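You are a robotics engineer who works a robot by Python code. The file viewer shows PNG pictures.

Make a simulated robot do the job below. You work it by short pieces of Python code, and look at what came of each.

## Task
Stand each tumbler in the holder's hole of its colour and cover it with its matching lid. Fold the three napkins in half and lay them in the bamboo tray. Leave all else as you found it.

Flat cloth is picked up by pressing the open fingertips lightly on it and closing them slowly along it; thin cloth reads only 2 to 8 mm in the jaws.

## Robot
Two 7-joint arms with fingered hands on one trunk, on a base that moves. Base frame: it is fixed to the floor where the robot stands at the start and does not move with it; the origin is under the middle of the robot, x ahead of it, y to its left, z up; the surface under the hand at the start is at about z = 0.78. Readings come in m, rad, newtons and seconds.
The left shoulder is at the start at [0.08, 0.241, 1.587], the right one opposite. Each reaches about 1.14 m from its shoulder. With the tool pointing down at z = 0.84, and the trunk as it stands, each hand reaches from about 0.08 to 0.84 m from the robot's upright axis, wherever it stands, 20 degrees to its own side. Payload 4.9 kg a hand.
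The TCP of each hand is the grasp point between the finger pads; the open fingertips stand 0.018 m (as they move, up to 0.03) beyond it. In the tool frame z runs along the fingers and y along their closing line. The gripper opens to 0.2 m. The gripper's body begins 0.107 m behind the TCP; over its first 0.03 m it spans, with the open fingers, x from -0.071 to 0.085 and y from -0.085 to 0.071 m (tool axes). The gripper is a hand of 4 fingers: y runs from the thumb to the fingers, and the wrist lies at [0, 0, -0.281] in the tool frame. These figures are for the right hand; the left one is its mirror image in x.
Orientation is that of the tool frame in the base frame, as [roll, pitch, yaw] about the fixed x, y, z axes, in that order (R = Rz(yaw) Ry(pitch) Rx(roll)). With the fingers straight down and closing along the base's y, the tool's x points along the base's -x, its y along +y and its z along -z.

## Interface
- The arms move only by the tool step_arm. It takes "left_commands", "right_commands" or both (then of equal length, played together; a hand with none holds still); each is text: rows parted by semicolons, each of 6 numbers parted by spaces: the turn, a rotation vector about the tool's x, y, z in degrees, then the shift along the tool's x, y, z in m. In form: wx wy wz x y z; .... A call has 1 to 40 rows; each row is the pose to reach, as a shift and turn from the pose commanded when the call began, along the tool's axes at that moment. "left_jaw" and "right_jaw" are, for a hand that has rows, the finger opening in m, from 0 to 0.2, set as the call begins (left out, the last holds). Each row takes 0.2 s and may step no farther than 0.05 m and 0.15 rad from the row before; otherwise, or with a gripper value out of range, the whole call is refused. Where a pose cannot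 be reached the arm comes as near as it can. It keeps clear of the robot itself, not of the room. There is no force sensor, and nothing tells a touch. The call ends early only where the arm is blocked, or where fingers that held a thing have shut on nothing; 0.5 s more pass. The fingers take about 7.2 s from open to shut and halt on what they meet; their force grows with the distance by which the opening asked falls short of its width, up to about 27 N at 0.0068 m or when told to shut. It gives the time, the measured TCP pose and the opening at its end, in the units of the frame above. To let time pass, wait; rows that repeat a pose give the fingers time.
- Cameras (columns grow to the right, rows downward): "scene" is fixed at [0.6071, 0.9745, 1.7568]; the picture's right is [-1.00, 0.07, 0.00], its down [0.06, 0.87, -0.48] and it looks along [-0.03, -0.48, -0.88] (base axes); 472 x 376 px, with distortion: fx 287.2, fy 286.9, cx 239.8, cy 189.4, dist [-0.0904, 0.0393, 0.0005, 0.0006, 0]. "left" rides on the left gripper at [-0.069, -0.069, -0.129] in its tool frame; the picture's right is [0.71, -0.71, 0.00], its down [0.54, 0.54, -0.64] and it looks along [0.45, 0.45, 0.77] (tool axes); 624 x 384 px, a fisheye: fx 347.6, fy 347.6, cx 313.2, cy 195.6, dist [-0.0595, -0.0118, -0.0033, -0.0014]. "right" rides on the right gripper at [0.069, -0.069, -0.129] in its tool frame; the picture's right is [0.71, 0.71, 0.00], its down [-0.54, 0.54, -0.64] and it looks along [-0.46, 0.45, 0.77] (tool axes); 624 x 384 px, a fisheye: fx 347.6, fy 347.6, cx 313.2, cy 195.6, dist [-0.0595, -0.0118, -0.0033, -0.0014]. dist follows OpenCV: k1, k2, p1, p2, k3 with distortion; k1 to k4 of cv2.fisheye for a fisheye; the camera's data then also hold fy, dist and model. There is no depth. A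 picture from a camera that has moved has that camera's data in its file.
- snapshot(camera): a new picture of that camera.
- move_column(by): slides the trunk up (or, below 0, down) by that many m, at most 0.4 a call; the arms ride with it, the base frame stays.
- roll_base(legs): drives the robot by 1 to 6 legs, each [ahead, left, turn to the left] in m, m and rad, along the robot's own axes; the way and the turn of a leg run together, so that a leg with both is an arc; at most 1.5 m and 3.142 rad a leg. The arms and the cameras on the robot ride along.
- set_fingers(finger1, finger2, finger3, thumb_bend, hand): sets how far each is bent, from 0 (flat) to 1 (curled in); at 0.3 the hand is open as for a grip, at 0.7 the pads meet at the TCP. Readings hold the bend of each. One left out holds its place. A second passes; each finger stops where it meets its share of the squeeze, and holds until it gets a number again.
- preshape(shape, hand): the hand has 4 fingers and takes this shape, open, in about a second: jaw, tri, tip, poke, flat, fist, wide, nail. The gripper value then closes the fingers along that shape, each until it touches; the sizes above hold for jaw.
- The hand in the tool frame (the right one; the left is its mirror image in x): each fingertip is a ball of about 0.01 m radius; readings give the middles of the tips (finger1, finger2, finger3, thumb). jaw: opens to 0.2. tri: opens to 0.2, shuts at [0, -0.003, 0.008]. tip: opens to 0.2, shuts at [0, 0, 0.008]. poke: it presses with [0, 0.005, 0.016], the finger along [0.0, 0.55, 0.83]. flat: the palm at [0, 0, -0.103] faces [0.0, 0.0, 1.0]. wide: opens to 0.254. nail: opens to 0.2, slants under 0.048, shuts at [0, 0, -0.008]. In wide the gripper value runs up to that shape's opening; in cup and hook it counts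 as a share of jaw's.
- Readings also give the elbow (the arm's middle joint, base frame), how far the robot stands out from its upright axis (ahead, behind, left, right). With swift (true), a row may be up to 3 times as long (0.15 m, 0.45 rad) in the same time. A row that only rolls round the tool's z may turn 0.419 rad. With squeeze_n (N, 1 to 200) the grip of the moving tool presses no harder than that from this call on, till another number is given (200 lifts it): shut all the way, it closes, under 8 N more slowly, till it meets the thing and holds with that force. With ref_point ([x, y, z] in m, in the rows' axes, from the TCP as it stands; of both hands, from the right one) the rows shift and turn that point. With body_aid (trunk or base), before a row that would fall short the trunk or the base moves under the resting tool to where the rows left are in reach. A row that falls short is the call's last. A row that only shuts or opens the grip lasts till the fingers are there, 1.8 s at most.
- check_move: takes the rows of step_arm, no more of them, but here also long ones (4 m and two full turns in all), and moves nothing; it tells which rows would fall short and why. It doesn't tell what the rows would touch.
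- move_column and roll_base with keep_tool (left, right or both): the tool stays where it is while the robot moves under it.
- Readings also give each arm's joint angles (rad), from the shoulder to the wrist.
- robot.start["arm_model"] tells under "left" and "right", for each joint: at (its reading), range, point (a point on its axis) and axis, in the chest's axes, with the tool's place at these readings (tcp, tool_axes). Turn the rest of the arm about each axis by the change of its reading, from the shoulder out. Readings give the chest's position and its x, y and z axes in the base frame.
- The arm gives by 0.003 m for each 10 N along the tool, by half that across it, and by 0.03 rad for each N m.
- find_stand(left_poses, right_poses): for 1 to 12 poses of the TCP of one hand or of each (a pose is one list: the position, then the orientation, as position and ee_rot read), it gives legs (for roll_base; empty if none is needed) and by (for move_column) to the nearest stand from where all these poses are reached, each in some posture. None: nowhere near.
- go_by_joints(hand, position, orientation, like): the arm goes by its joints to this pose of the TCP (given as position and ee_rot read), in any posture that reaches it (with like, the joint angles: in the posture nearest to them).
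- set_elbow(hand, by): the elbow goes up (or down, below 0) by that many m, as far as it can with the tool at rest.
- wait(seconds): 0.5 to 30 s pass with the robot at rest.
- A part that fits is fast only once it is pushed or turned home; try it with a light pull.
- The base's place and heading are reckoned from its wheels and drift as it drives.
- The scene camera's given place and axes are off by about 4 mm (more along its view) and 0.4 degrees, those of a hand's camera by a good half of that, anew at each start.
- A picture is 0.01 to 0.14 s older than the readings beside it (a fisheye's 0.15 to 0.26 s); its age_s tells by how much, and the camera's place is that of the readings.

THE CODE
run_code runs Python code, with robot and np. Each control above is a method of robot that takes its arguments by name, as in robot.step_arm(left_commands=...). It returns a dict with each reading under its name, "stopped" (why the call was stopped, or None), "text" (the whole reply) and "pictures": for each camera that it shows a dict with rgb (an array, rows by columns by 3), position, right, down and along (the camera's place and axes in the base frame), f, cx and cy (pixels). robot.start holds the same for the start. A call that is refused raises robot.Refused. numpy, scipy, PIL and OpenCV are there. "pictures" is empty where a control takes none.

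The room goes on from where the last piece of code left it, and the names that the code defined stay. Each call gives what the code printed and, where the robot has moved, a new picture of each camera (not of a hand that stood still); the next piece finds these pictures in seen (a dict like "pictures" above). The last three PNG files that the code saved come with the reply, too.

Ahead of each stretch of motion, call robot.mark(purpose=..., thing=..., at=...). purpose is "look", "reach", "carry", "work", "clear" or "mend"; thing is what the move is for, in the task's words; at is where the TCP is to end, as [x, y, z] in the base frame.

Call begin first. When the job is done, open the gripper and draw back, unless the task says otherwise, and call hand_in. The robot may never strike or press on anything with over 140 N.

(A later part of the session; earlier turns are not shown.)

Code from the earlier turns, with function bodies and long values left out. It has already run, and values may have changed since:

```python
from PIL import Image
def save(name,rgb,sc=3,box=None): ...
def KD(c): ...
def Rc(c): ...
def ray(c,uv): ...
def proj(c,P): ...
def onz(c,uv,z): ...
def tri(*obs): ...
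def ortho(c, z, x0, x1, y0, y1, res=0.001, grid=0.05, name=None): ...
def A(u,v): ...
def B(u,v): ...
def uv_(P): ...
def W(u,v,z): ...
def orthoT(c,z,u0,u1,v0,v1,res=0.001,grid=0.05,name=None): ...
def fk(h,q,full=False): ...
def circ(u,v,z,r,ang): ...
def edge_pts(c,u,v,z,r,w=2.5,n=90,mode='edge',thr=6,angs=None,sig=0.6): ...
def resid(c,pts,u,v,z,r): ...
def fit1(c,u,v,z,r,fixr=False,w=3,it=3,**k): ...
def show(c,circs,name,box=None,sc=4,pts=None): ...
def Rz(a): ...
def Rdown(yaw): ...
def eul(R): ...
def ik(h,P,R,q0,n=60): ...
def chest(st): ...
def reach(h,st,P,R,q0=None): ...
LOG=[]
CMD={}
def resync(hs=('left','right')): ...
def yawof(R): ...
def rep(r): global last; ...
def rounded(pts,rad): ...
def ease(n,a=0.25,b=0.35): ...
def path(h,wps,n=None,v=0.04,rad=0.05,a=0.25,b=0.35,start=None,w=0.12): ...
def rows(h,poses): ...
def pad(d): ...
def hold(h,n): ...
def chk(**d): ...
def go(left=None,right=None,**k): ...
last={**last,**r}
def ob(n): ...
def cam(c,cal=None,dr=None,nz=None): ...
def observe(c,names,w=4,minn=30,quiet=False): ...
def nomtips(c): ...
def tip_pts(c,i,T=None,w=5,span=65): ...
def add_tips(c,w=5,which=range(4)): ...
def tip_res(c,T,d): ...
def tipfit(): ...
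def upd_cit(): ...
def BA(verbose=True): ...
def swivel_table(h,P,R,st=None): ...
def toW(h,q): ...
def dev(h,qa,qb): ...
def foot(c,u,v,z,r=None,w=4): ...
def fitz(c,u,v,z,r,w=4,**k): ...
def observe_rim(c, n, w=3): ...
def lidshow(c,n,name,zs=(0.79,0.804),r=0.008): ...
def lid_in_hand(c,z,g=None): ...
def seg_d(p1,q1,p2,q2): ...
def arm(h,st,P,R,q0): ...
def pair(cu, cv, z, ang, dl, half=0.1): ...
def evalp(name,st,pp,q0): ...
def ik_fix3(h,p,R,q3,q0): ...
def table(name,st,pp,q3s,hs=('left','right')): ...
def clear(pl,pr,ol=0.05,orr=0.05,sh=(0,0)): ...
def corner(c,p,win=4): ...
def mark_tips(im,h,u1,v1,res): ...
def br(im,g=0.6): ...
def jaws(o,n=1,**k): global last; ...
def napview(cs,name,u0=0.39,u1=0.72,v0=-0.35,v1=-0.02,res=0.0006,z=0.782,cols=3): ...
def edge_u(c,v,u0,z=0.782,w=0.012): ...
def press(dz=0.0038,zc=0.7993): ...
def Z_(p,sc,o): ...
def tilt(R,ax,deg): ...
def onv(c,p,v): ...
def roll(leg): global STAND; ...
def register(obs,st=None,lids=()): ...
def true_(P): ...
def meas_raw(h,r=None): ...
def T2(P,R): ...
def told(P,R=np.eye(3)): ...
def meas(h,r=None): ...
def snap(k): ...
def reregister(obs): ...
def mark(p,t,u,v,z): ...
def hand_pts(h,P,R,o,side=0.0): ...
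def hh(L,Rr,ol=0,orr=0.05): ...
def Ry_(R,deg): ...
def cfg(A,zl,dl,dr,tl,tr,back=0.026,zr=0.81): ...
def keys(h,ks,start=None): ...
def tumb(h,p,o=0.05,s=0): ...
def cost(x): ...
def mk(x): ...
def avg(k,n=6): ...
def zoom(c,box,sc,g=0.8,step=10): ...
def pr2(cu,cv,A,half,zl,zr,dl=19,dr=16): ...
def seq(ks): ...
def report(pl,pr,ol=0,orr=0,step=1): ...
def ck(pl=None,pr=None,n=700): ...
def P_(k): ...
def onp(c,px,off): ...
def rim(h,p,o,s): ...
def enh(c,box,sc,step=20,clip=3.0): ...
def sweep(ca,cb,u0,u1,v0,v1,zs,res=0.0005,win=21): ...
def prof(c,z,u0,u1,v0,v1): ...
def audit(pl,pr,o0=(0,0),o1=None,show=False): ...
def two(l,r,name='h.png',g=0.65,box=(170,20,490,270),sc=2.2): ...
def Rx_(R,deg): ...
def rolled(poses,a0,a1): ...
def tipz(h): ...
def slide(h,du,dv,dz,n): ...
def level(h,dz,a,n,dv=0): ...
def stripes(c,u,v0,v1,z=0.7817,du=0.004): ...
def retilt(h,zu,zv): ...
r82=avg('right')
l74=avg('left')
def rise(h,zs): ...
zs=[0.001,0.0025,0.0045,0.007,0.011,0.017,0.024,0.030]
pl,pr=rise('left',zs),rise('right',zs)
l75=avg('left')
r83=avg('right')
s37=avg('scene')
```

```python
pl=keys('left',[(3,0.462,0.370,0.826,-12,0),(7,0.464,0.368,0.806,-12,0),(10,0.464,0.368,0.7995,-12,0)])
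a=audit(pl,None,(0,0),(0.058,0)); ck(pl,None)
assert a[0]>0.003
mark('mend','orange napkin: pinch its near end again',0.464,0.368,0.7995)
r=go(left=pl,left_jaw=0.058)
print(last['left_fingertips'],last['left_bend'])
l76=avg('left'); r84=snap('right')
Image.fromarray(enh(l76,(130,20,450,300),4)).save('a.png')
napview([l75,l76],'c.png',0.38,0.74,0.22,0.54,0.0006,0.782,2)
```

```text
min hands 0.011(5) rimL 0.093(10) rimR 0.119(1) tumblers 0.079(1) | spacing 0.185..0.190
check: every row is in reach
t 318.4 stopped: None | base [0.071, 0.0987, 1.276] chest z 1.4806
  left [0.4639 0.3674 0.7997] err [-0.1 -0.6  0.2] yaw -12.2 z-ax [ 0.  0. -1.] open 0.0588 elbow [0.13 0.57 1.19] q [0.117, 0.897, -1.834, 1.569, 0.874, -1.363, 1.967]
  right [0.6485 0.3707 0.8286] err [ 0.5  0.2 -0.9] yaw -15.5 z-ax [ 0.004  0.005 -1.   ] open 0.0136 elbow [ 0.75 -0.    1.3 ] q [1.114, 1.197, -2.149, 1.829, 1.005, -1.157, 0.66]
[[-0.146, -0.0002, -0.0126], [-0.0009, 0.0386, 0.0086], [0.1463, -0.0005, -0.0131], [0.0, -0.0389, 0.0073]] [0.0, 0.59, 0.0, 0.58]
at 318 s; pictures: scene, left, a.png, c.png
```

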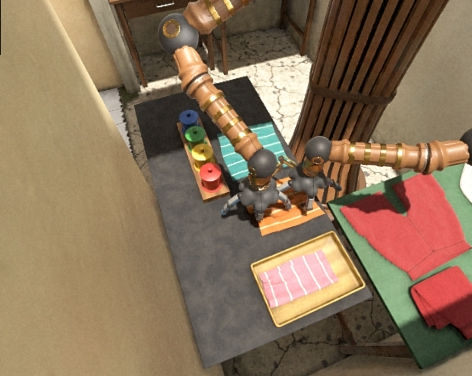

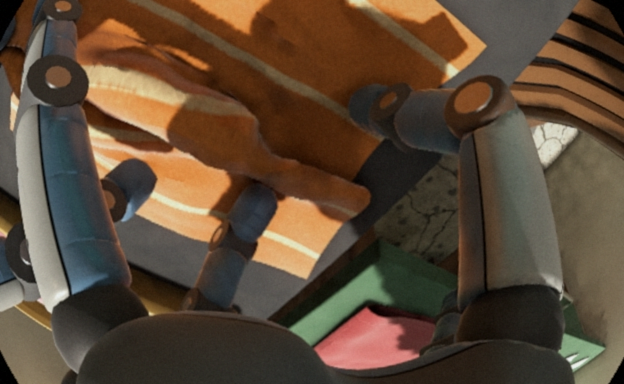

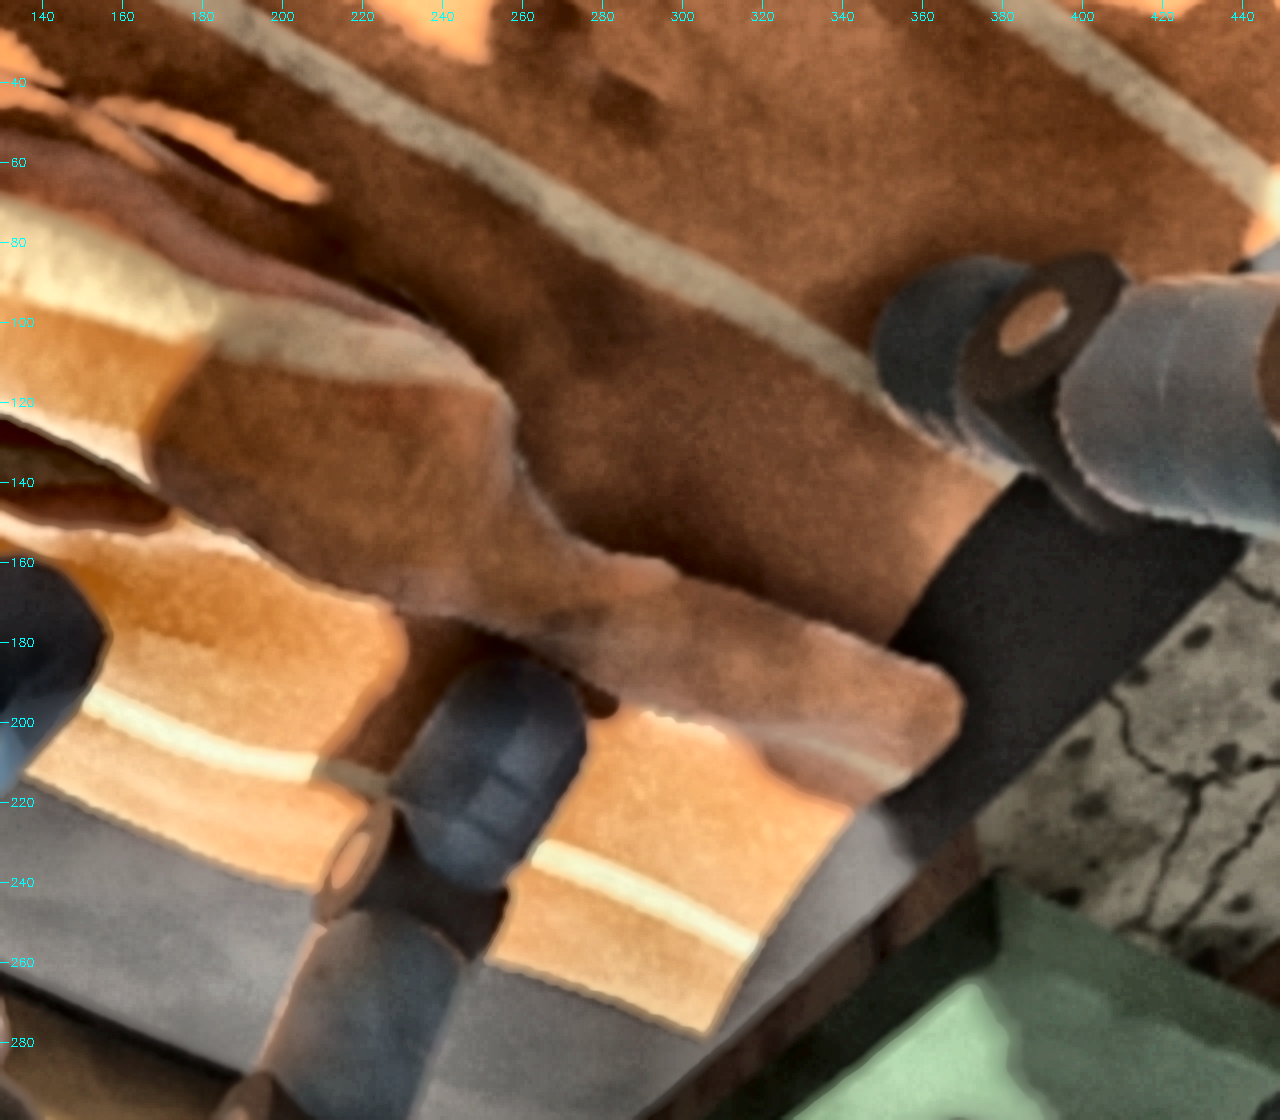

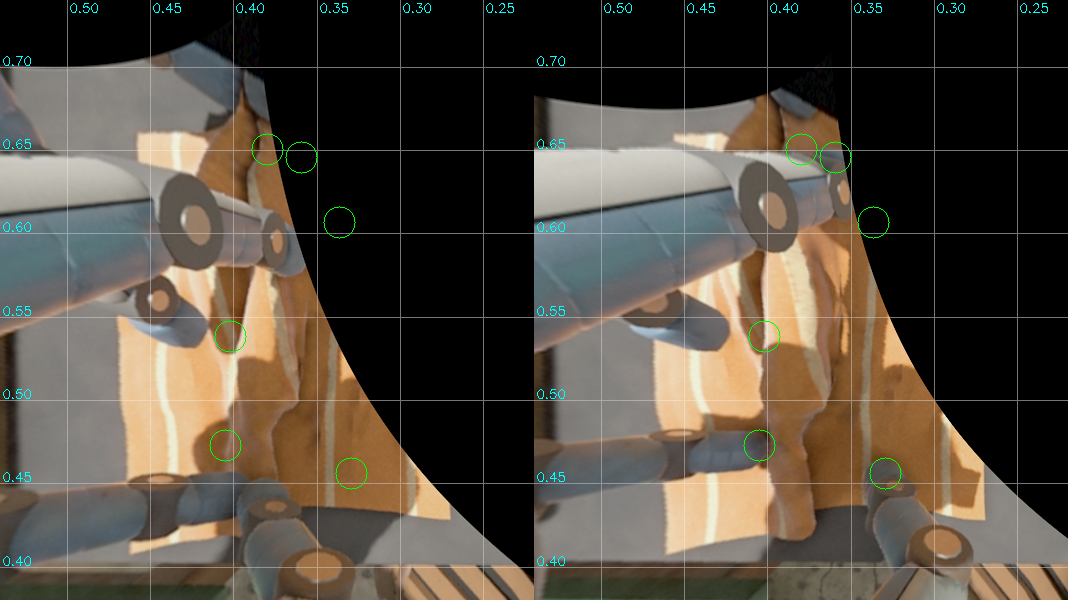

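```python
pl=slide('left',0,0,-0.0003,1)*3
r=go(left=pl,left_jaw=0.030,squeeze_n=6)
print(last['left_fingertips'],last['left_bend'])
l77=avg('left'); r85=snap('right')
Image.fromarray(enh(l77,(130,20,450,300),4)).save('a.png')
napview([l76,l77],'c.png',0.38,0.74,0.22,0.54,0.0006,0.782,2)
```

```text
t 319.9 stopped: None | base [0.071, 0.0987, 1.276] chest z 1.4806
  left [0.4639 0.3675 0.7997] err [-0.1 -0.5  0.5] yaw -12.2 z-ax [ 0.  0. -1.] open 0.0326 elbow [0.13 0.57 1.19] q [0.117, 0.897, -1.834, 1.569, 0.874, -1.363, 1.967]
  right [0.6484 0.3706 0.8286] err [ 0.4  0.1 -0.9] yaw -15.5 z-ax [ 0.004  0.005 -1.   ] open 0.0136 elbow [ 0.75 -0.    1.3 ] q [1.114, 1.197, -2.149, 1.829, 1.005, -1.157, 0.66]
[[-0.1379, 0.0, -0.0065], [-0.0005, 0.0185, 0.0045], [0.1354, 0.0002, -0.0053], [-0.0001, -0.0206, 0.0048]] [0.11, 0.68, 0.12, 0.63]
at 320 s; pictures: scene, left, a.png, c.png
```

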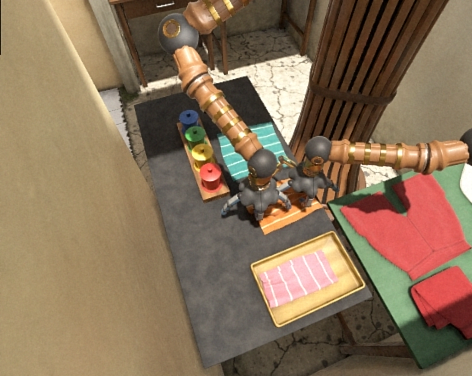

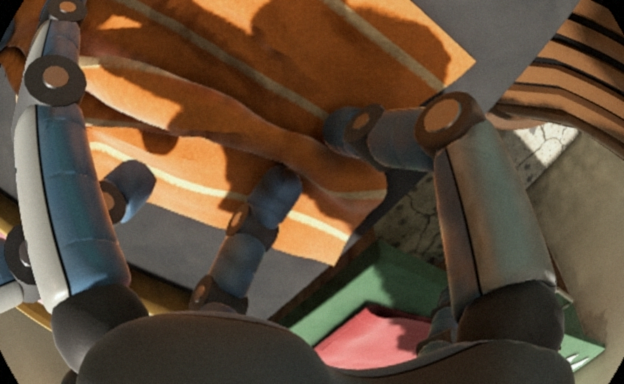

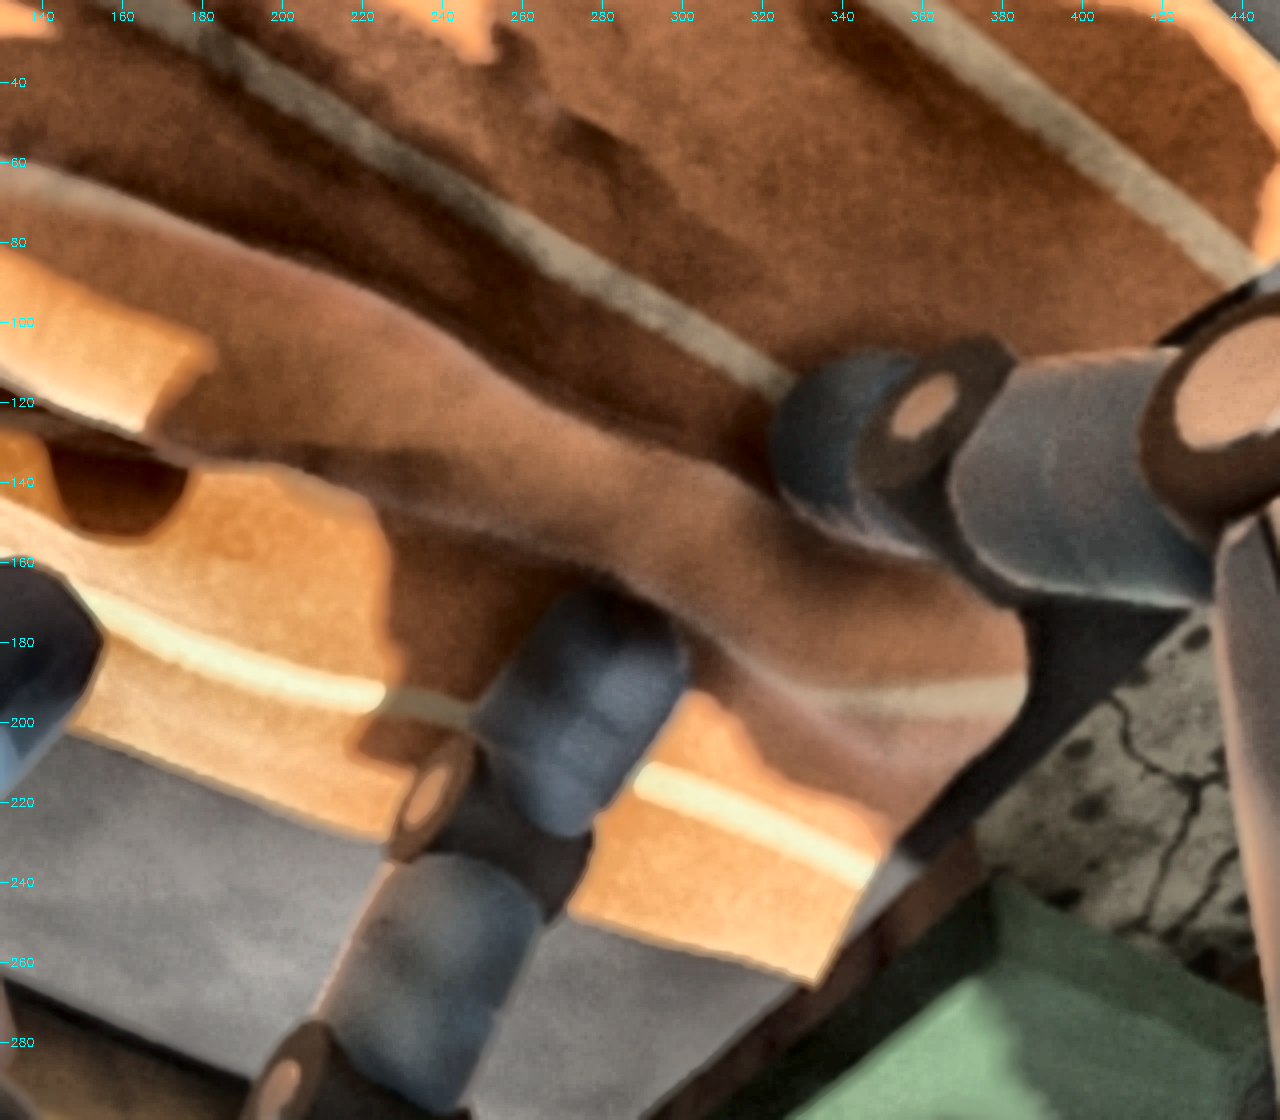

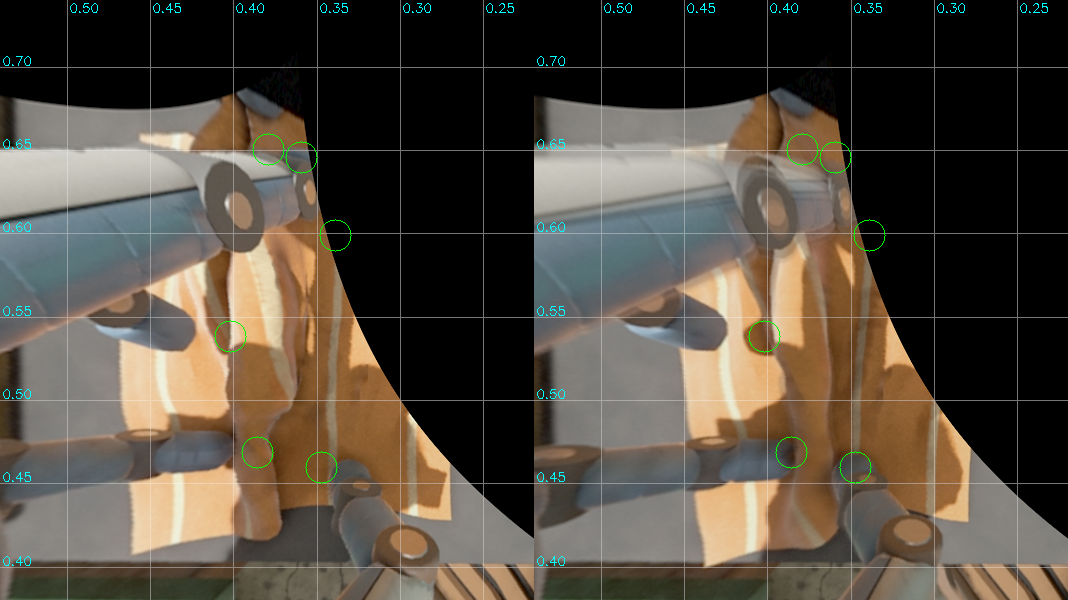

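```python
mark('mend','orange napkin: spread it flat again',0.556,0.369,0.799)
P,R=CMD['right']; z0=P[2]
pr=[(P+W(0,0,(0.7992-z0)*s),R) for s in (0.15,0.45,0.75,0.93,1)]
pl=slide('left',-0.002,0.002,0,5)
a=audit(pl,pr,(0.03,0),(0.075,0)); assert a[0]>0.002
r=go(left=pl,right=pr,left_jaw=0.075)
pl=slide('left',-0.002,0.002,0,7); pr=hold('right',7)
a=audit(pl,pr,(0.07,0),(0.112,0.052)); assert a[0]>0.002
r=go(left=pl,right=pr,left_jaw=0.112,right_jaw=0.052)
print(last['left_fingertips'],last['right_fingertips'])
l78=avg('left',3); r86=avg('right',3)
napview([l78,r86],'c.png',0.38,0.74,0.22,0.54,0.0005,0.782,2)
```

```text
min hands 0.011(5) rimL 0.090(5) rimR 0.105(5) tumblers 0.079(1) | spacing 0.185..0.186
t 321.9 stopped: None | base [0.071, 0.0987, 1.276] chest z 1.4809
  left [0.4621 0.3699 0.7998] err [ 0.1 -0.1  0.6] yaw -12.2 z-ax [ 0.     0.002 -1.   ] open 0.075 elbow [0.13 0.57 1.2 ] q [0.122, 0.904, -1.845, 1.573, 0.88, -1.356, 1.97]
  right [0.648  0.3712 0.7994] err [-0.   0.7  0.2] yaw -15.5 z-ax [ 0.004  0.005 -1.   ] open 0.0136 elbow [0.74 0.   1.28] q [1.096, 1.164, -2.175, 1.766, 0.984, -1.119, 0.649]
min hands 0.011(2) rimL 0.082(7) rimR 0.095(7) tumblers 0.079(1) | spacing 0.186..0.188
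t 324.2 stopped: None | base [0.071, 0.0987, 1.276] chest z 1.4809
  left [0.4603 0.3718 0.7998] err [ 0.3 -0.2  0.6] yaw -12.2 z-ax [ 0.     0.002 -1.   ] open 0.1116 elbow [0.13 0.57 1.2 ] q [0.129, 0.904, -1.848, 1.576, 0.88, -1.356, 1.969]
  right [0.648  0.3712 0.7994] err [-0.   0.7  0.2] yaw -15.5 z-ax [ 0.004  0.005 -1.   ] open 0.0519 elbow [0.74 0.   1.28] q [1.096, 1.164, -2.175, 1.766, 0.984, -1.119, 0.649]
[[-0.1457, -0.0003, -0.0128], [0.0001, 0.0656, 0.0078], [0.1429, -0.0001, -0.0104], [-0.0002, -0.0655, 0.0078]] [[0.145, -0.001, -0.0113], [0.0005, 0.0361, 0.0083], [-0.1433, 0.0007, -0.0099], [0.0001, -0.0352, 0.0081]]
at 324 s; pictures: scene, right, left, c.png
```

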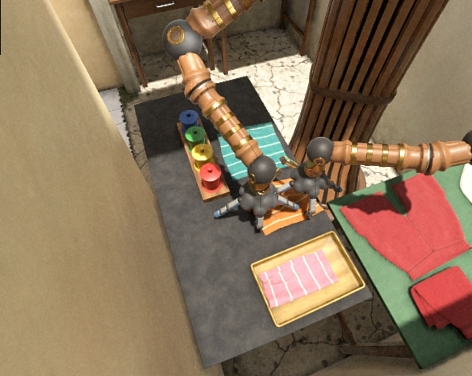

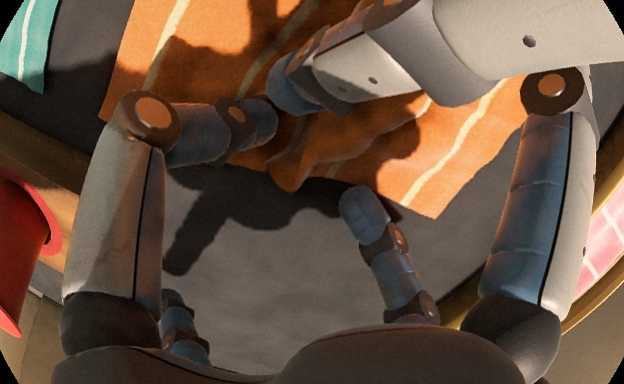

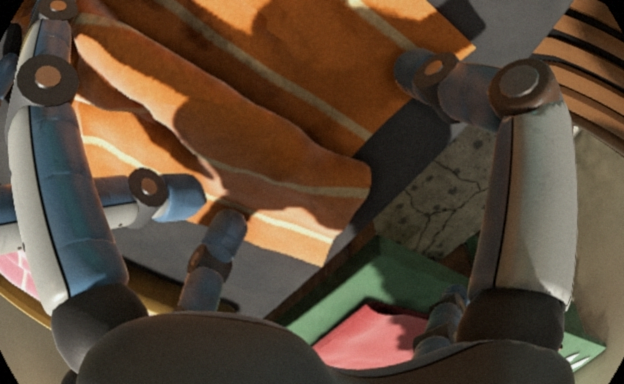

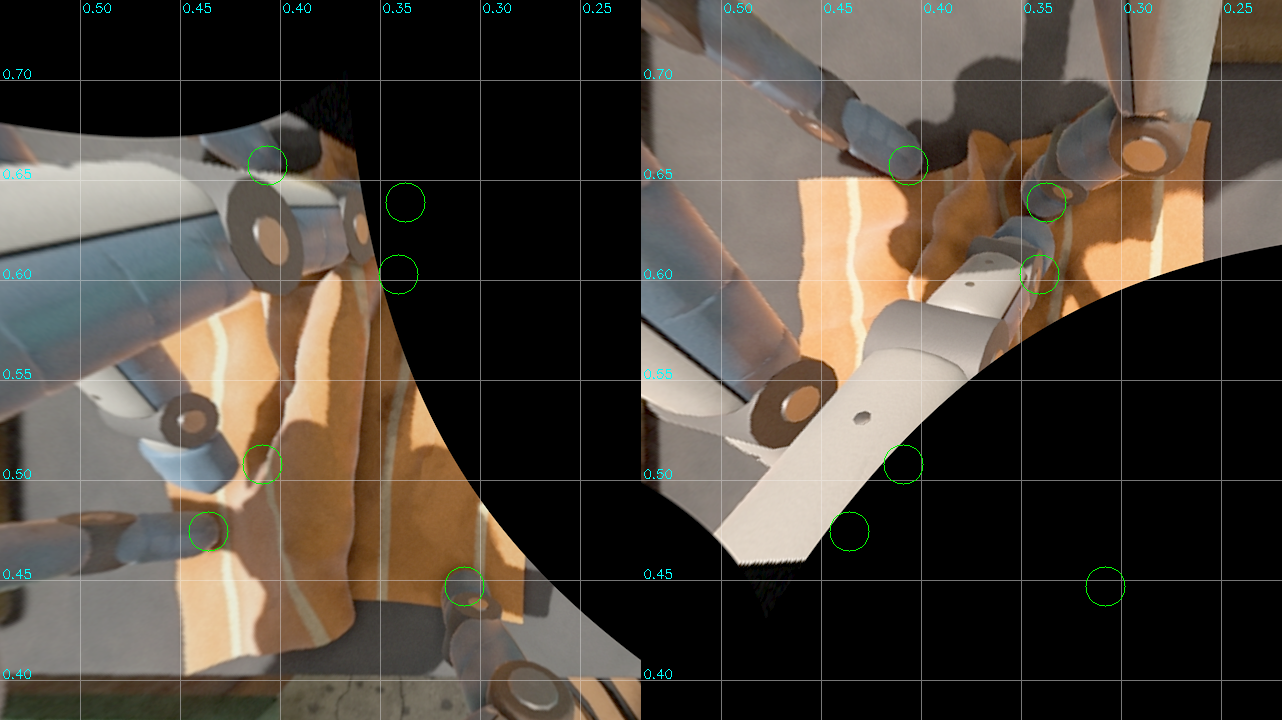

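```python
pl=keys('left',[(1,0.460,0.372,0.7981,-12,0),(3,0.460,0.372,0.7981,-12.5,0),(9,0.460,0.372,0.7981,-15,0)])
pr=keys('right',[(3,0.650,0.371,0.815,-15.5,0),(9,0.690,0.372,0.840,-15,0)])
a=audit(pl,pr,(0.112,0.052),(0.16,0.052)); ck(pl,pr); assert a.min()>0.002
r=go(left=pl[:1],right=pr[:1])
r=go(left=pl[1:],right=pr[1:],left_jaw=0.160,right_jaw=0.052)
print(last['left_fingertips'],last['right_fingertips'])
l79=avg('left',3); r87=avg('right',3)
napview([l79,r87],'c.png',0.38,0.74,0.22,0.54,0.0005,0.782,2)
```

```text
min hands 0.013(1) rimL 0.072(8) rimR 0.094(1) tumblers 0.079(9) | spacing 0.188..0.234
check: every row is in reach
t 325.0 stopped: None | base [0.071, 0.0987, 1.276] chest z 1.4809
  left [0.4598 0.3716 0.7993] err [-0.2 -0.4  1.2] yaw -12.2 z-ax [ 0.001  0.004 -1.   ] open 0.1118 elbow [0.12 0.57 1.2 ] q [0.129, 0.904, -1.85, 1.578, 0.876, -1.356, 1.97]
  right [0.6482 0.3709 0.8019] err [-0.1  0.3 -0.3] yaw -15.5 z-ax [ 0.003  0.003 -1.   ] open 0.0522 elbow [0.74 0.   1.28] q [1.098, 1.168, -2.171, 1.77, 0.99, -1.122, 0.646]
t 327.9 stopped: None | base [0.071, 0.0987, 1.276] chest z 1.4802
  left [0.4601 0.3715 0.7988] err [ 0.1 -0.5  0.7] yaw -14.8 z-ax [ 0.003  0.005 -1.   ] open 0.1481 elbow [0.13 0.57 1.2 ] q [0.127, 0.909, -1.855, 1.578, 0.88, -1.351, 1.93]
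  right [0.6896 0.372  0.8393] err [-0.4  0.  -0.7] yaw -14.9 z-ax [ 0.001  0.003 -1.   ] open 0.0519 elbow [ 0.76 -0.01  1.32] q [1.119, 1.241, -2.126, 1.773, 1.086, -1.131, 0.56]
[[-0.1418, 0.0, -0.0087], [-0.0001, 0.0829, 0.0084], [0.1406, 0.0001, -0.0092], [0.0004, -0.0837, 0.0089]] [[0.145, -0.001, -0.0113], [0.0005, 0.0361, 0.0083], [-0.1448, 0.0006, -0.0113], [0.0002, -0.0369, 0.0079]]
at 328 s; pictures: scene, right, left, c.png
```

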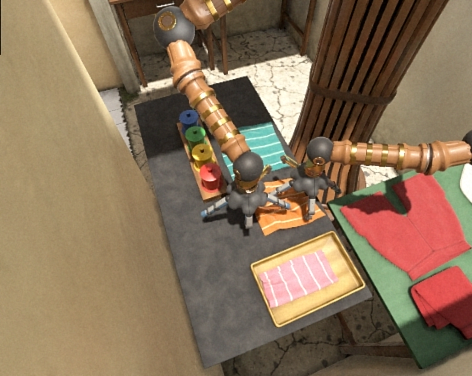

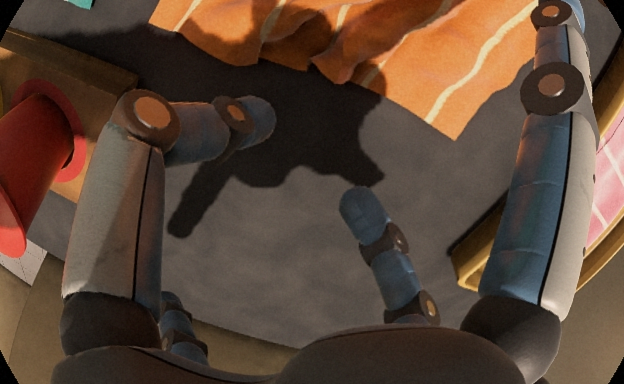

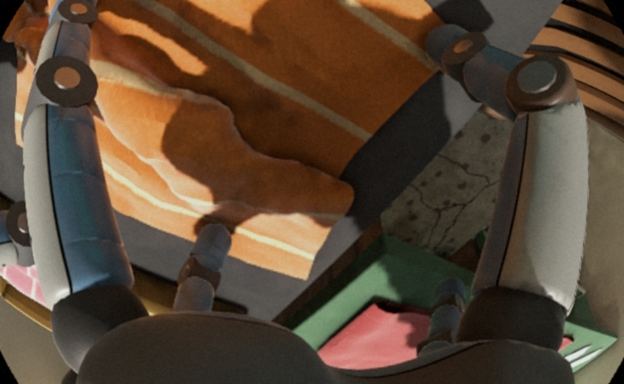

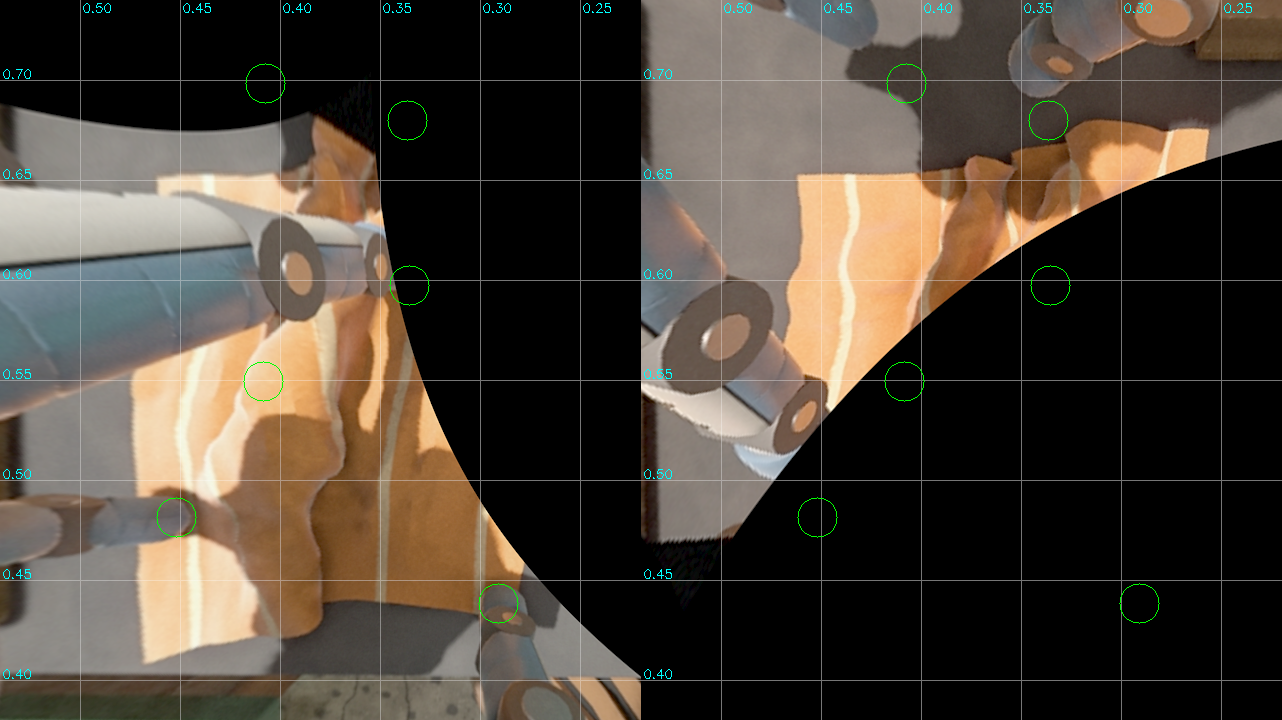

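```python
pl=keys('left',[(4,0.471,0.388,0.7984,-15,0),(6,0.468,0.388,0.812,-15,0),(10,0.405,0.386,0.835,-10,0),(14,0.395,0.385,0.838,9,0),(20,0.458,0.385,0.822,11,0)])
pr=keys('right',[(4,0.695,0.372,0.842,-15,0),(9,0.725,0.372,0.850,-12,0),(14,0.725,0.366,0.848,15,0),(20,0.645,0.360,0.822,16,0)])
a=audit(pl,pr,(0.15,0.052),(0.06,0.058),show=True); ck(pl,pr)
for yl,yr in((5,12),(8,14),(10,16),(12,18),(15,20)):
    print(yl,yr,[round(float(hh((W(0.462,0.385,0.8),Rdown(yl)),(W(u,0.36,0.8),Rdown(yr)),o,o)),3) for u in(0.63,0.64,0.65) for o in(0.06,0.0)])
```

```text
[[0.031 0.076 0.113 0.078 0.233]
 [0.025 0.072 0.113 0.077 0.23 ]
 [0.019 0.068 0.114 0.076 0.228]
 [0.017 0.066 0.114 0.075 0.229]
 [0.018 0.069 0.115 0.072 0.233]
 [0.019 0.073 0.116 0.066 0.242]
 [0.024 0.076 0.117 0.061 0.26 ]
 [0.027 0.081 0.117 0.056 0.286]
 [0.03  0.085 0.118 0.054 0.309]
 [0.024 0.088 0.117 0.05  0.321]
 [0.012 0.091 0.118 0.045 0.325]
 [0.025 0.095 0.119 0.04  0.328]
 [0.053 0.1   0.121 0.037 0.33 ]
 [0.068 0.103 0.122 0.036 0.331]
 [0.066 0.103 0.122 0.036 0.32 ]
 [0.062 0.099 0.12  0.04  0.294]
 [0.057 0.095 0.117 0.048 0.26 ]
 [0.031 0.093 0.115 0.059 0.225]
 [0.012 0.091 0.113 0.069 0.199]
 [0.004 0.09  0.112 0.073 0.189]]
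min hands 0.004(20) rimL 0.066(4) rimR 0.112(20) tumblers 0.036(14) | spacing 0.189..0.331
check: every row is in reach
5 12 [-0.003, 0.0, 0.006, 0.006, 0.012, 0.012]
8 14 [-0.005, -0.005, 0.001, 0.001, 0.008, 0.008]
10 16 [-0.008, -0.008, -0.002, -0.002, 0.006, 0.006]
12 18 [-0.011, -0.011, -0.004, -0.004, 0.004, 0.004]
15 20 [-0.013, -0.013, -0.005, -0.005, 0.003, 0.003]
at 328 s; pictures: scene
```

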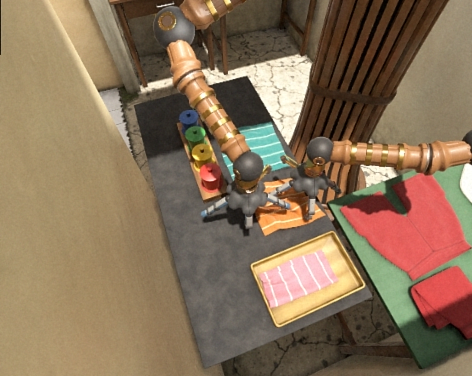

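```python
for yl in(-2,2,5,8,11,14):
    print(yl,[ (yr,round(float(min(hh((W(0.462,0.385,0.8),Rdown(yl)),(W(0.638,0.36,0.8),Rdown(yr)),o,o) for o in(0.06,0.0))),3)) for yr in(6,9,12,15,18,21,24)])
```

```text
-2 [(6, 0.003), (9, 0.008), (12, 0.012), (15, 0.013), (18, 0.011), (21, 0.011), (24, 0.011)]
2 [(6, 0.007), (9, 0.007), (12, 0.008), (15, 0.007), (18, 0.006), (21, 0.006), (24, 0.006)]
5 [(6, 0.005), (9, 0.004), (12, 0.005), (15, 0.004), (18, 0.003), (21, 0.002), (24, 0.003)]
8 [(6, 0.002), (9, 0.002), (12, 0.001), (15, -0.0), (18, -0.001), (21, -0.001), (24, -0.0)]
11 [(6, 0.0), (9, -0.002), (12, -0.003), (15, -0.004), (18, -0.004), (21, -0.004), (24, -0.003)]
14 [(6, -0.004), (9, -0.006), (12, -0.007), (15, -0.007), (18, -0.007), (21, -0.006), (24, -0.004)]
at 328 s; pictures: none, as the robot has not moved
```

```python
pl=keys('left',[(4,0.478,0.386,0.7984,-15,0),(6,0.475,0.386,0.812,-15,0),(10,0.410,0.386,0.835,-10,0),(14,0.400,0.385,0.838,4,0),(20,0.460,0.385,0.818,4,0)])
pr=keys('right',[(4,0.700,0.372,0.842,-15,0),(9,0.730,0.372,0.850,-12,0),(14,0.728,0.366,0.848,15,0),(20,0.643,0.360,0.818,16,0)])
a=audit(pl,pr,(0.15,0.052),(0.06,0.058)); ck(pl,pr); assert a.min()>0.003
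mark('mend','orange napkin: draw its near end square',0.478,0.386,0.7984)
r=go(left=pl[:5],right=pr[:5])
mark('reach','orange napkin: its midline',0.55,0.372,0.818)
r=go(left=pl[5:],right=pr[5:],left_jaw=0.062,right_jaw=0.058,squeeze_n=15)
l80=avg('left',3); r88=avg('right',3)
napview([l80,r88],'c.png',0.38,0.74,0.22,0.54,0.0005,0.782,2)
```

```text
min hands 0.004(20) rimL 0.068(4) rimR 0.110(20) tumblers 0.035(14) | spacing 0.185..0.329
check: every row is in reach
t 329.4 stopped: None | base [0.071, 0.0987, 1.276] chest z 1.48
  left [0.477  0.3854 0.8034] err [-0.1 -0.6 -0.3] yaw -14.8 z-ax [ 0.002  0.001 -1.   ] open 0.1622 elbow [0.14 0.57 1.2 ] q [0.103, 0.929, -1.826, 1.531, 0.913, -1.342, 1.894]
  right [0.7051 0.3727 0.8429] err [-0.3  0.7 -0.4] yaw -14.9 z-ax [ 0.001  0.003 -1.   ] open 0.0519 elbow [ 0.76 -0.01  1.32] q [1.124, 1.25, -2.114, 1.751, 1.108, -1.127, 0.524]
t 332.9 stopped: None | base [0.071, 0.0987, 1.276] chest z 1.4809
  left [0.4597 0.3843 0.8174] err [-0.3 -0.7 -0.6] yaw 3.8 z-ax [ 0.002  0.002 -1.   ] open 0.0613 elbow [0.11 0.57 1.18] q [0.175, 0.864, -1.785, 1.611, 0.841, -1.431, 2.194]
  right [0.6432 0.3605 0.818 ] err [0.2 0.5 0. ] yaw 16.1 z-ax [-0.003 -0.003 -1.   ] open 0.0575 elbow [0.76 0.01 1.32] q [1.07, 1.258, -2.225, 1.827, 1.037, -1.068, 0.162]
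at 333 s; pictures: scene, right, left, c.png
```

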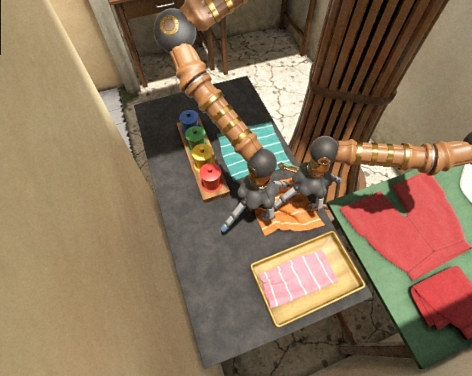

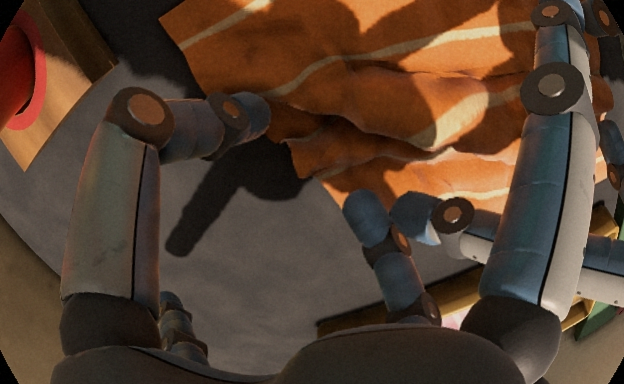

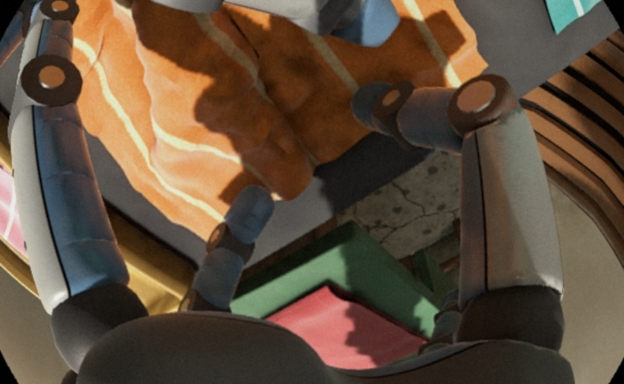

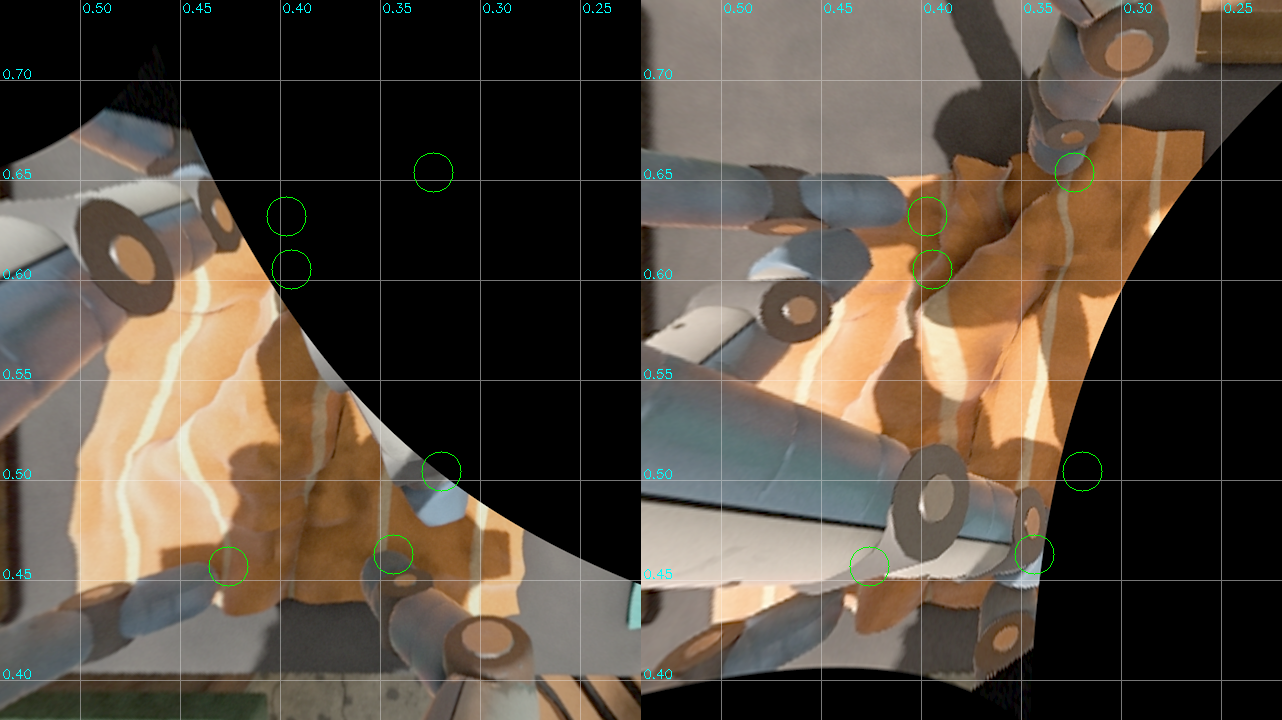

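```python
for ul,ur in((0.465,0.641),(0.463,0.642),(0.462,0.644)):
  for yl in(-5,-2,1,4,7):
    print(ul,ur,yl,[(yr,round(float(min(min((np.linalg.norm(A[0][:,None]-B[0][None],axis=2)-A[1][:,None]-B[1][None]).min() for A in(hand_pts('left',W(ul,0.391,0.8),Rdown(yl),o,s) for s in (0,0.26)) for B in(hand_pts('right',W(ur,0.36,0.8),Rdown(yr),o,s) for s in (0,0.26))) for o in(0.058,0.03,0.0))),3)) for yr in(10,13,16,19)])
Image.fromarray(enh(l80,(100,0,520,300),3)).save('a.png')
```

```text
0.465 0.641 -5 [(10, 0.004), (13, 0.003), (16, 0.001), (19, -0.0)]
0.465 0.641 -2 [(10, 0.002), (13, 0.0), (16, -0.001), (19, -0.003)]
0.465 0.641 1 [(10, 0.001), (13, -0.001), (16, -0.004), (19, -0.006)]
0.465 0.641 4 [(10, -0.0), (13, -0.003), (16, -0.005), (19, -0.007)]
0.465 0.641 7 [(10, -0.001), (13, -0.004), (16, -0.007), (19, -0.009)]
0.463 0.642 -5 [(10, 0.007), (13, 0.006), (16, 0.004), (19, 0.002)]
0.463 0.642 -2 [(10, 0.005), (13, 0.003), (16, 0.002), (19, -0.0)]
0.463 0.642 1 [(10, 0.004), (13, 0.001), (16, -0.001), (19, -0.003)]
0.463 0.642 4 [(10, 0.003), (13, 0.0), (16, -0.002), (19, -0.005)]
0.463 0.642 7 [(10, 0.002), (13, -0.001), (16, -0.004), (19, -0.007)]
0.462 0.644 -5 [(10, 0.009), (13, 0.008), (16, 0.007), (19, 0.005)]
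0.462 0.644 -2 [(10, 0.008), (13, 0.006), (16, 0.005), (19, 0.003)]
0.462 0.644 1 [(10, 0.006), (13, 0.004), (16, 0.002), (19, -0.0)]
0.462 0.644 4 [(10, 0.006), (13, 0.003), (16, 0.001), (19, -0.002)]
0.462 0.644 7 [(10, 0.004), (13, 0.002), (16, -0.001), (19, -0.004)]
at 333 s; pictures: a.png
```

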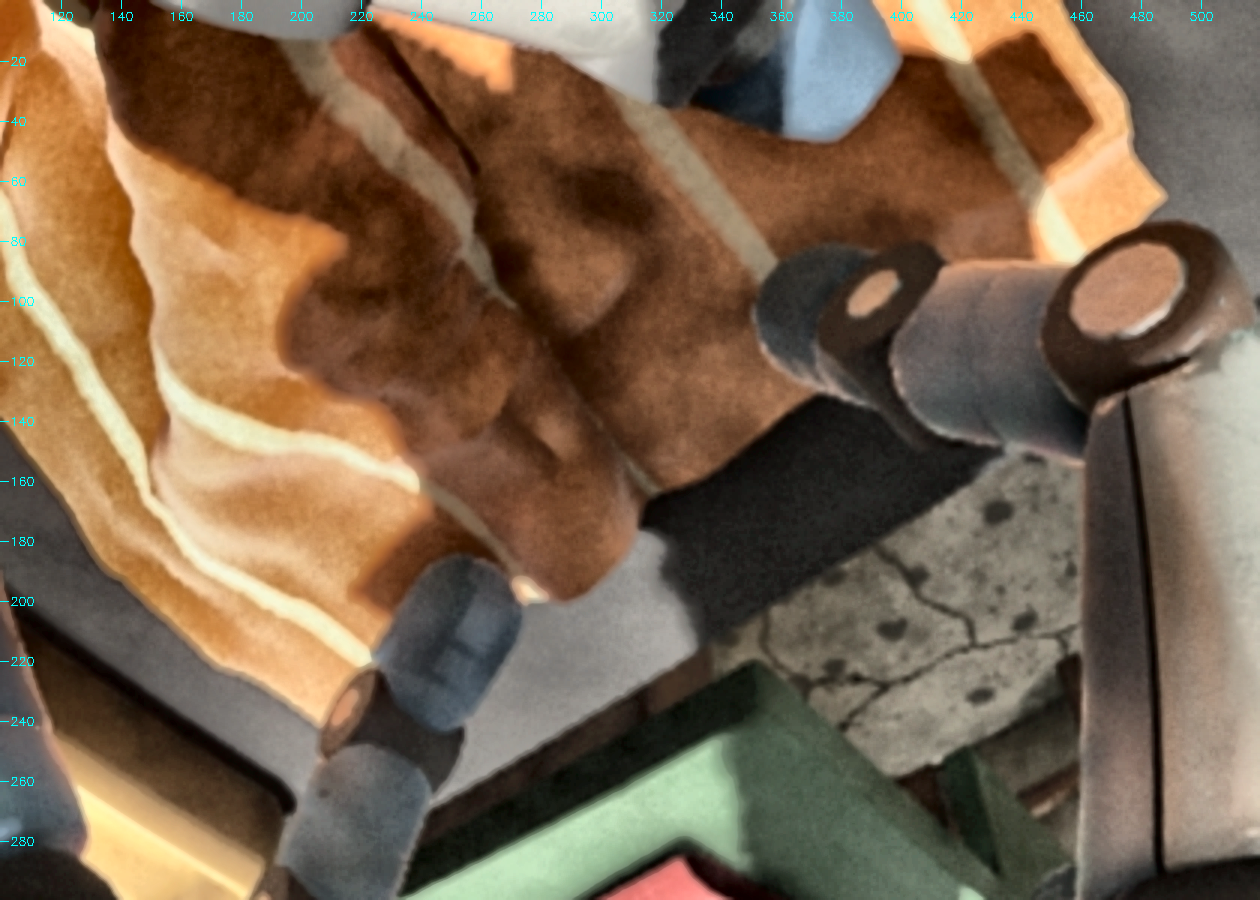

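```python
pl=keys('left',[(4,0.463,0.391,0.803,-3,0),(6,0.463,0.391,0.7984,-3,0)])
pr=rolled(keys('right',[(4,0.642,0.360,0.803,13,0),(6,0.642,0.360,0.7984,13,0)]),0,-0.42)
a=audit(pl,pr,(0.062,0.058)); assert a.min()>0.003
r=go(left=pl,right=pr)
mark('work','orange napkin: gather and pinch its midline',0.552,0.375,0.7984)
r=go(left=hold('left',4),right=hold('right',4),left_jaw=0.028,right_jaw=0.028,squeeze_n=15)
print(last['left_fingertips'],last['right_fingertips'],last['left_bend'],last['right_bend'])
l81=avg('left',3); r89=avg('right',3)
two(l81,r89,'h.png',box=(170,40,490,290))
napview([l81,r89],'c.png',0.38,0.74,0.22,0.54,0.0005,0.782,2)
```

```text
min hands 0.004(1) rimL 0.070(6) rimR 0.101(6) tumblers 0.075(1) | spacing 0.182..0.184
t 334.4 stopped: None | base [0.071, 0.0987, 1.276] chest z 1.4812
  left [0.4625 0.3904 0.7995] err [-0.5 -0.6  1.1] yaw -3.0 z-ax [-0.    -0.002 -1.   ] open 0.0617 elbow [0.11 0.57 1.19] q [0.157, 0.88, -1.812, 1.555, 0.864, -1.374, 2.065]
  right [0.6422 0.3598 0.7998] err [ 0.2 -0.2  1.4] yaw 12.9 z-ax [ 0.004  0.005 -1.   ] open 0.0581 elbow [0.75 0.01 1.3 ] q [1.077, 1.218, -2.234, 1.796, 0.998, -1.059, 0.211]
t 336.8 stopped: stopped in row 4 (left hand): the held thing left the tool; the commanded pose is now the measured one | base [0.071, 0.0987, 1.276] chest z 1.481
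  left [0.4624 0.3907 0.7987] err [-0.6 -0.3  0.3] yaw -3.0 z-ax [ 0.  0. -1.] open 0.0248 elbow [0.11 0.57 1.19] q [0.157, 0.878, -1.813, 1.555, 0.862, -1.374, 2.066]
  right [0.6421 0.3598 0.7985] err [ 0.1 -0.2  0.1] yaw 13.0 z-ax [ 0.004  0.007 -1.   ] open 0.0151 elbow [0.75 0.01 1.3 ] q [1.077, 1.218, -2.236, 1.796, 0.997, -1.056, 0.211]
clock: 336.8
left_position: [0.3416, 0.5018, 0.7987]
left_ee_rot: [-3.142, 0.0, -2.927]
left_opening: 0.0248
left_shape: tip
left_bend: [0.0, 0.66, 0.0, 0.65]
left_fingertips: [[-0.1416, 0.0, -0.0099], [0.0, 0.0208, 0.0067], [0.1426, -0.0005, -0.0112], [0.0001, -0.0207, 0.0076]]
left_joint angles: [0.157, 0.878, -1.813, 1.555, 0.862, -1.374, 2.066]
left_elbow: [-0.055, 0.579, 1.188]
right_position: [0.523, 0.5194, 0.7985]
right_ee_rot: [3.136, 0.005, -2.648]
right_opening: 0.0151
right_shape: tip
right_bend: [0.15, 0.69, 0.15, 0.67]
right_fingertips: [[0.1317, -0.0001, -0.0031], [0.0003, 0.0128, 0.0063], [-0.1323, 0.0007, -0.0031], [0.0006, -0.0149, 0.0066]]
right_joint angles: [1.077, 1.218, -2.236, 1.796, 0.997, -1.056, 0.211]
right_elbow: [0.718, 0.224, 1.302]
left joints allow a turn about the tool's z of: [5.411, -1.396]
right joints allow a turn about the tool's z of: [4.189, -3.491]
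trunk travel left (down, up): [-0.499, 0.341]
robot x, y, heading: [0.071, 0.0987, 1.276]
stands out: [0.64, 0.3, 0.33, 0.67]
chest position: [0.072, 0.1077, 1.481]
chest axes: [[0.2888, 0.9574, -0.0039], [-0.9574, 0.2888, 0.0019], [0.0029, 0.0032, 1.0]]
stopped in row 4 (left hand): the held thing left the tool; the commanded pose is now the measured one
[[-0.1416, 0.0, -0.0099], [0.0, 0.0208, 0.0067], [0.1426, -0.0005, -0.0112], [0.0001, -0.0207, 0.0076]] [[0.1317, -0.0001, -0.0031], [0.0003, 0.0128, 0.0063], [-0.1323, 0.0007, -0.0031], [0.0006, -0.0149, 0.0066]] [0.0, 0.66, 0.0, 0.65] [0.15, 0.69, 0.15, 0.67]
at 337 s; pictures: scene, right, left, h.png, c.png
```

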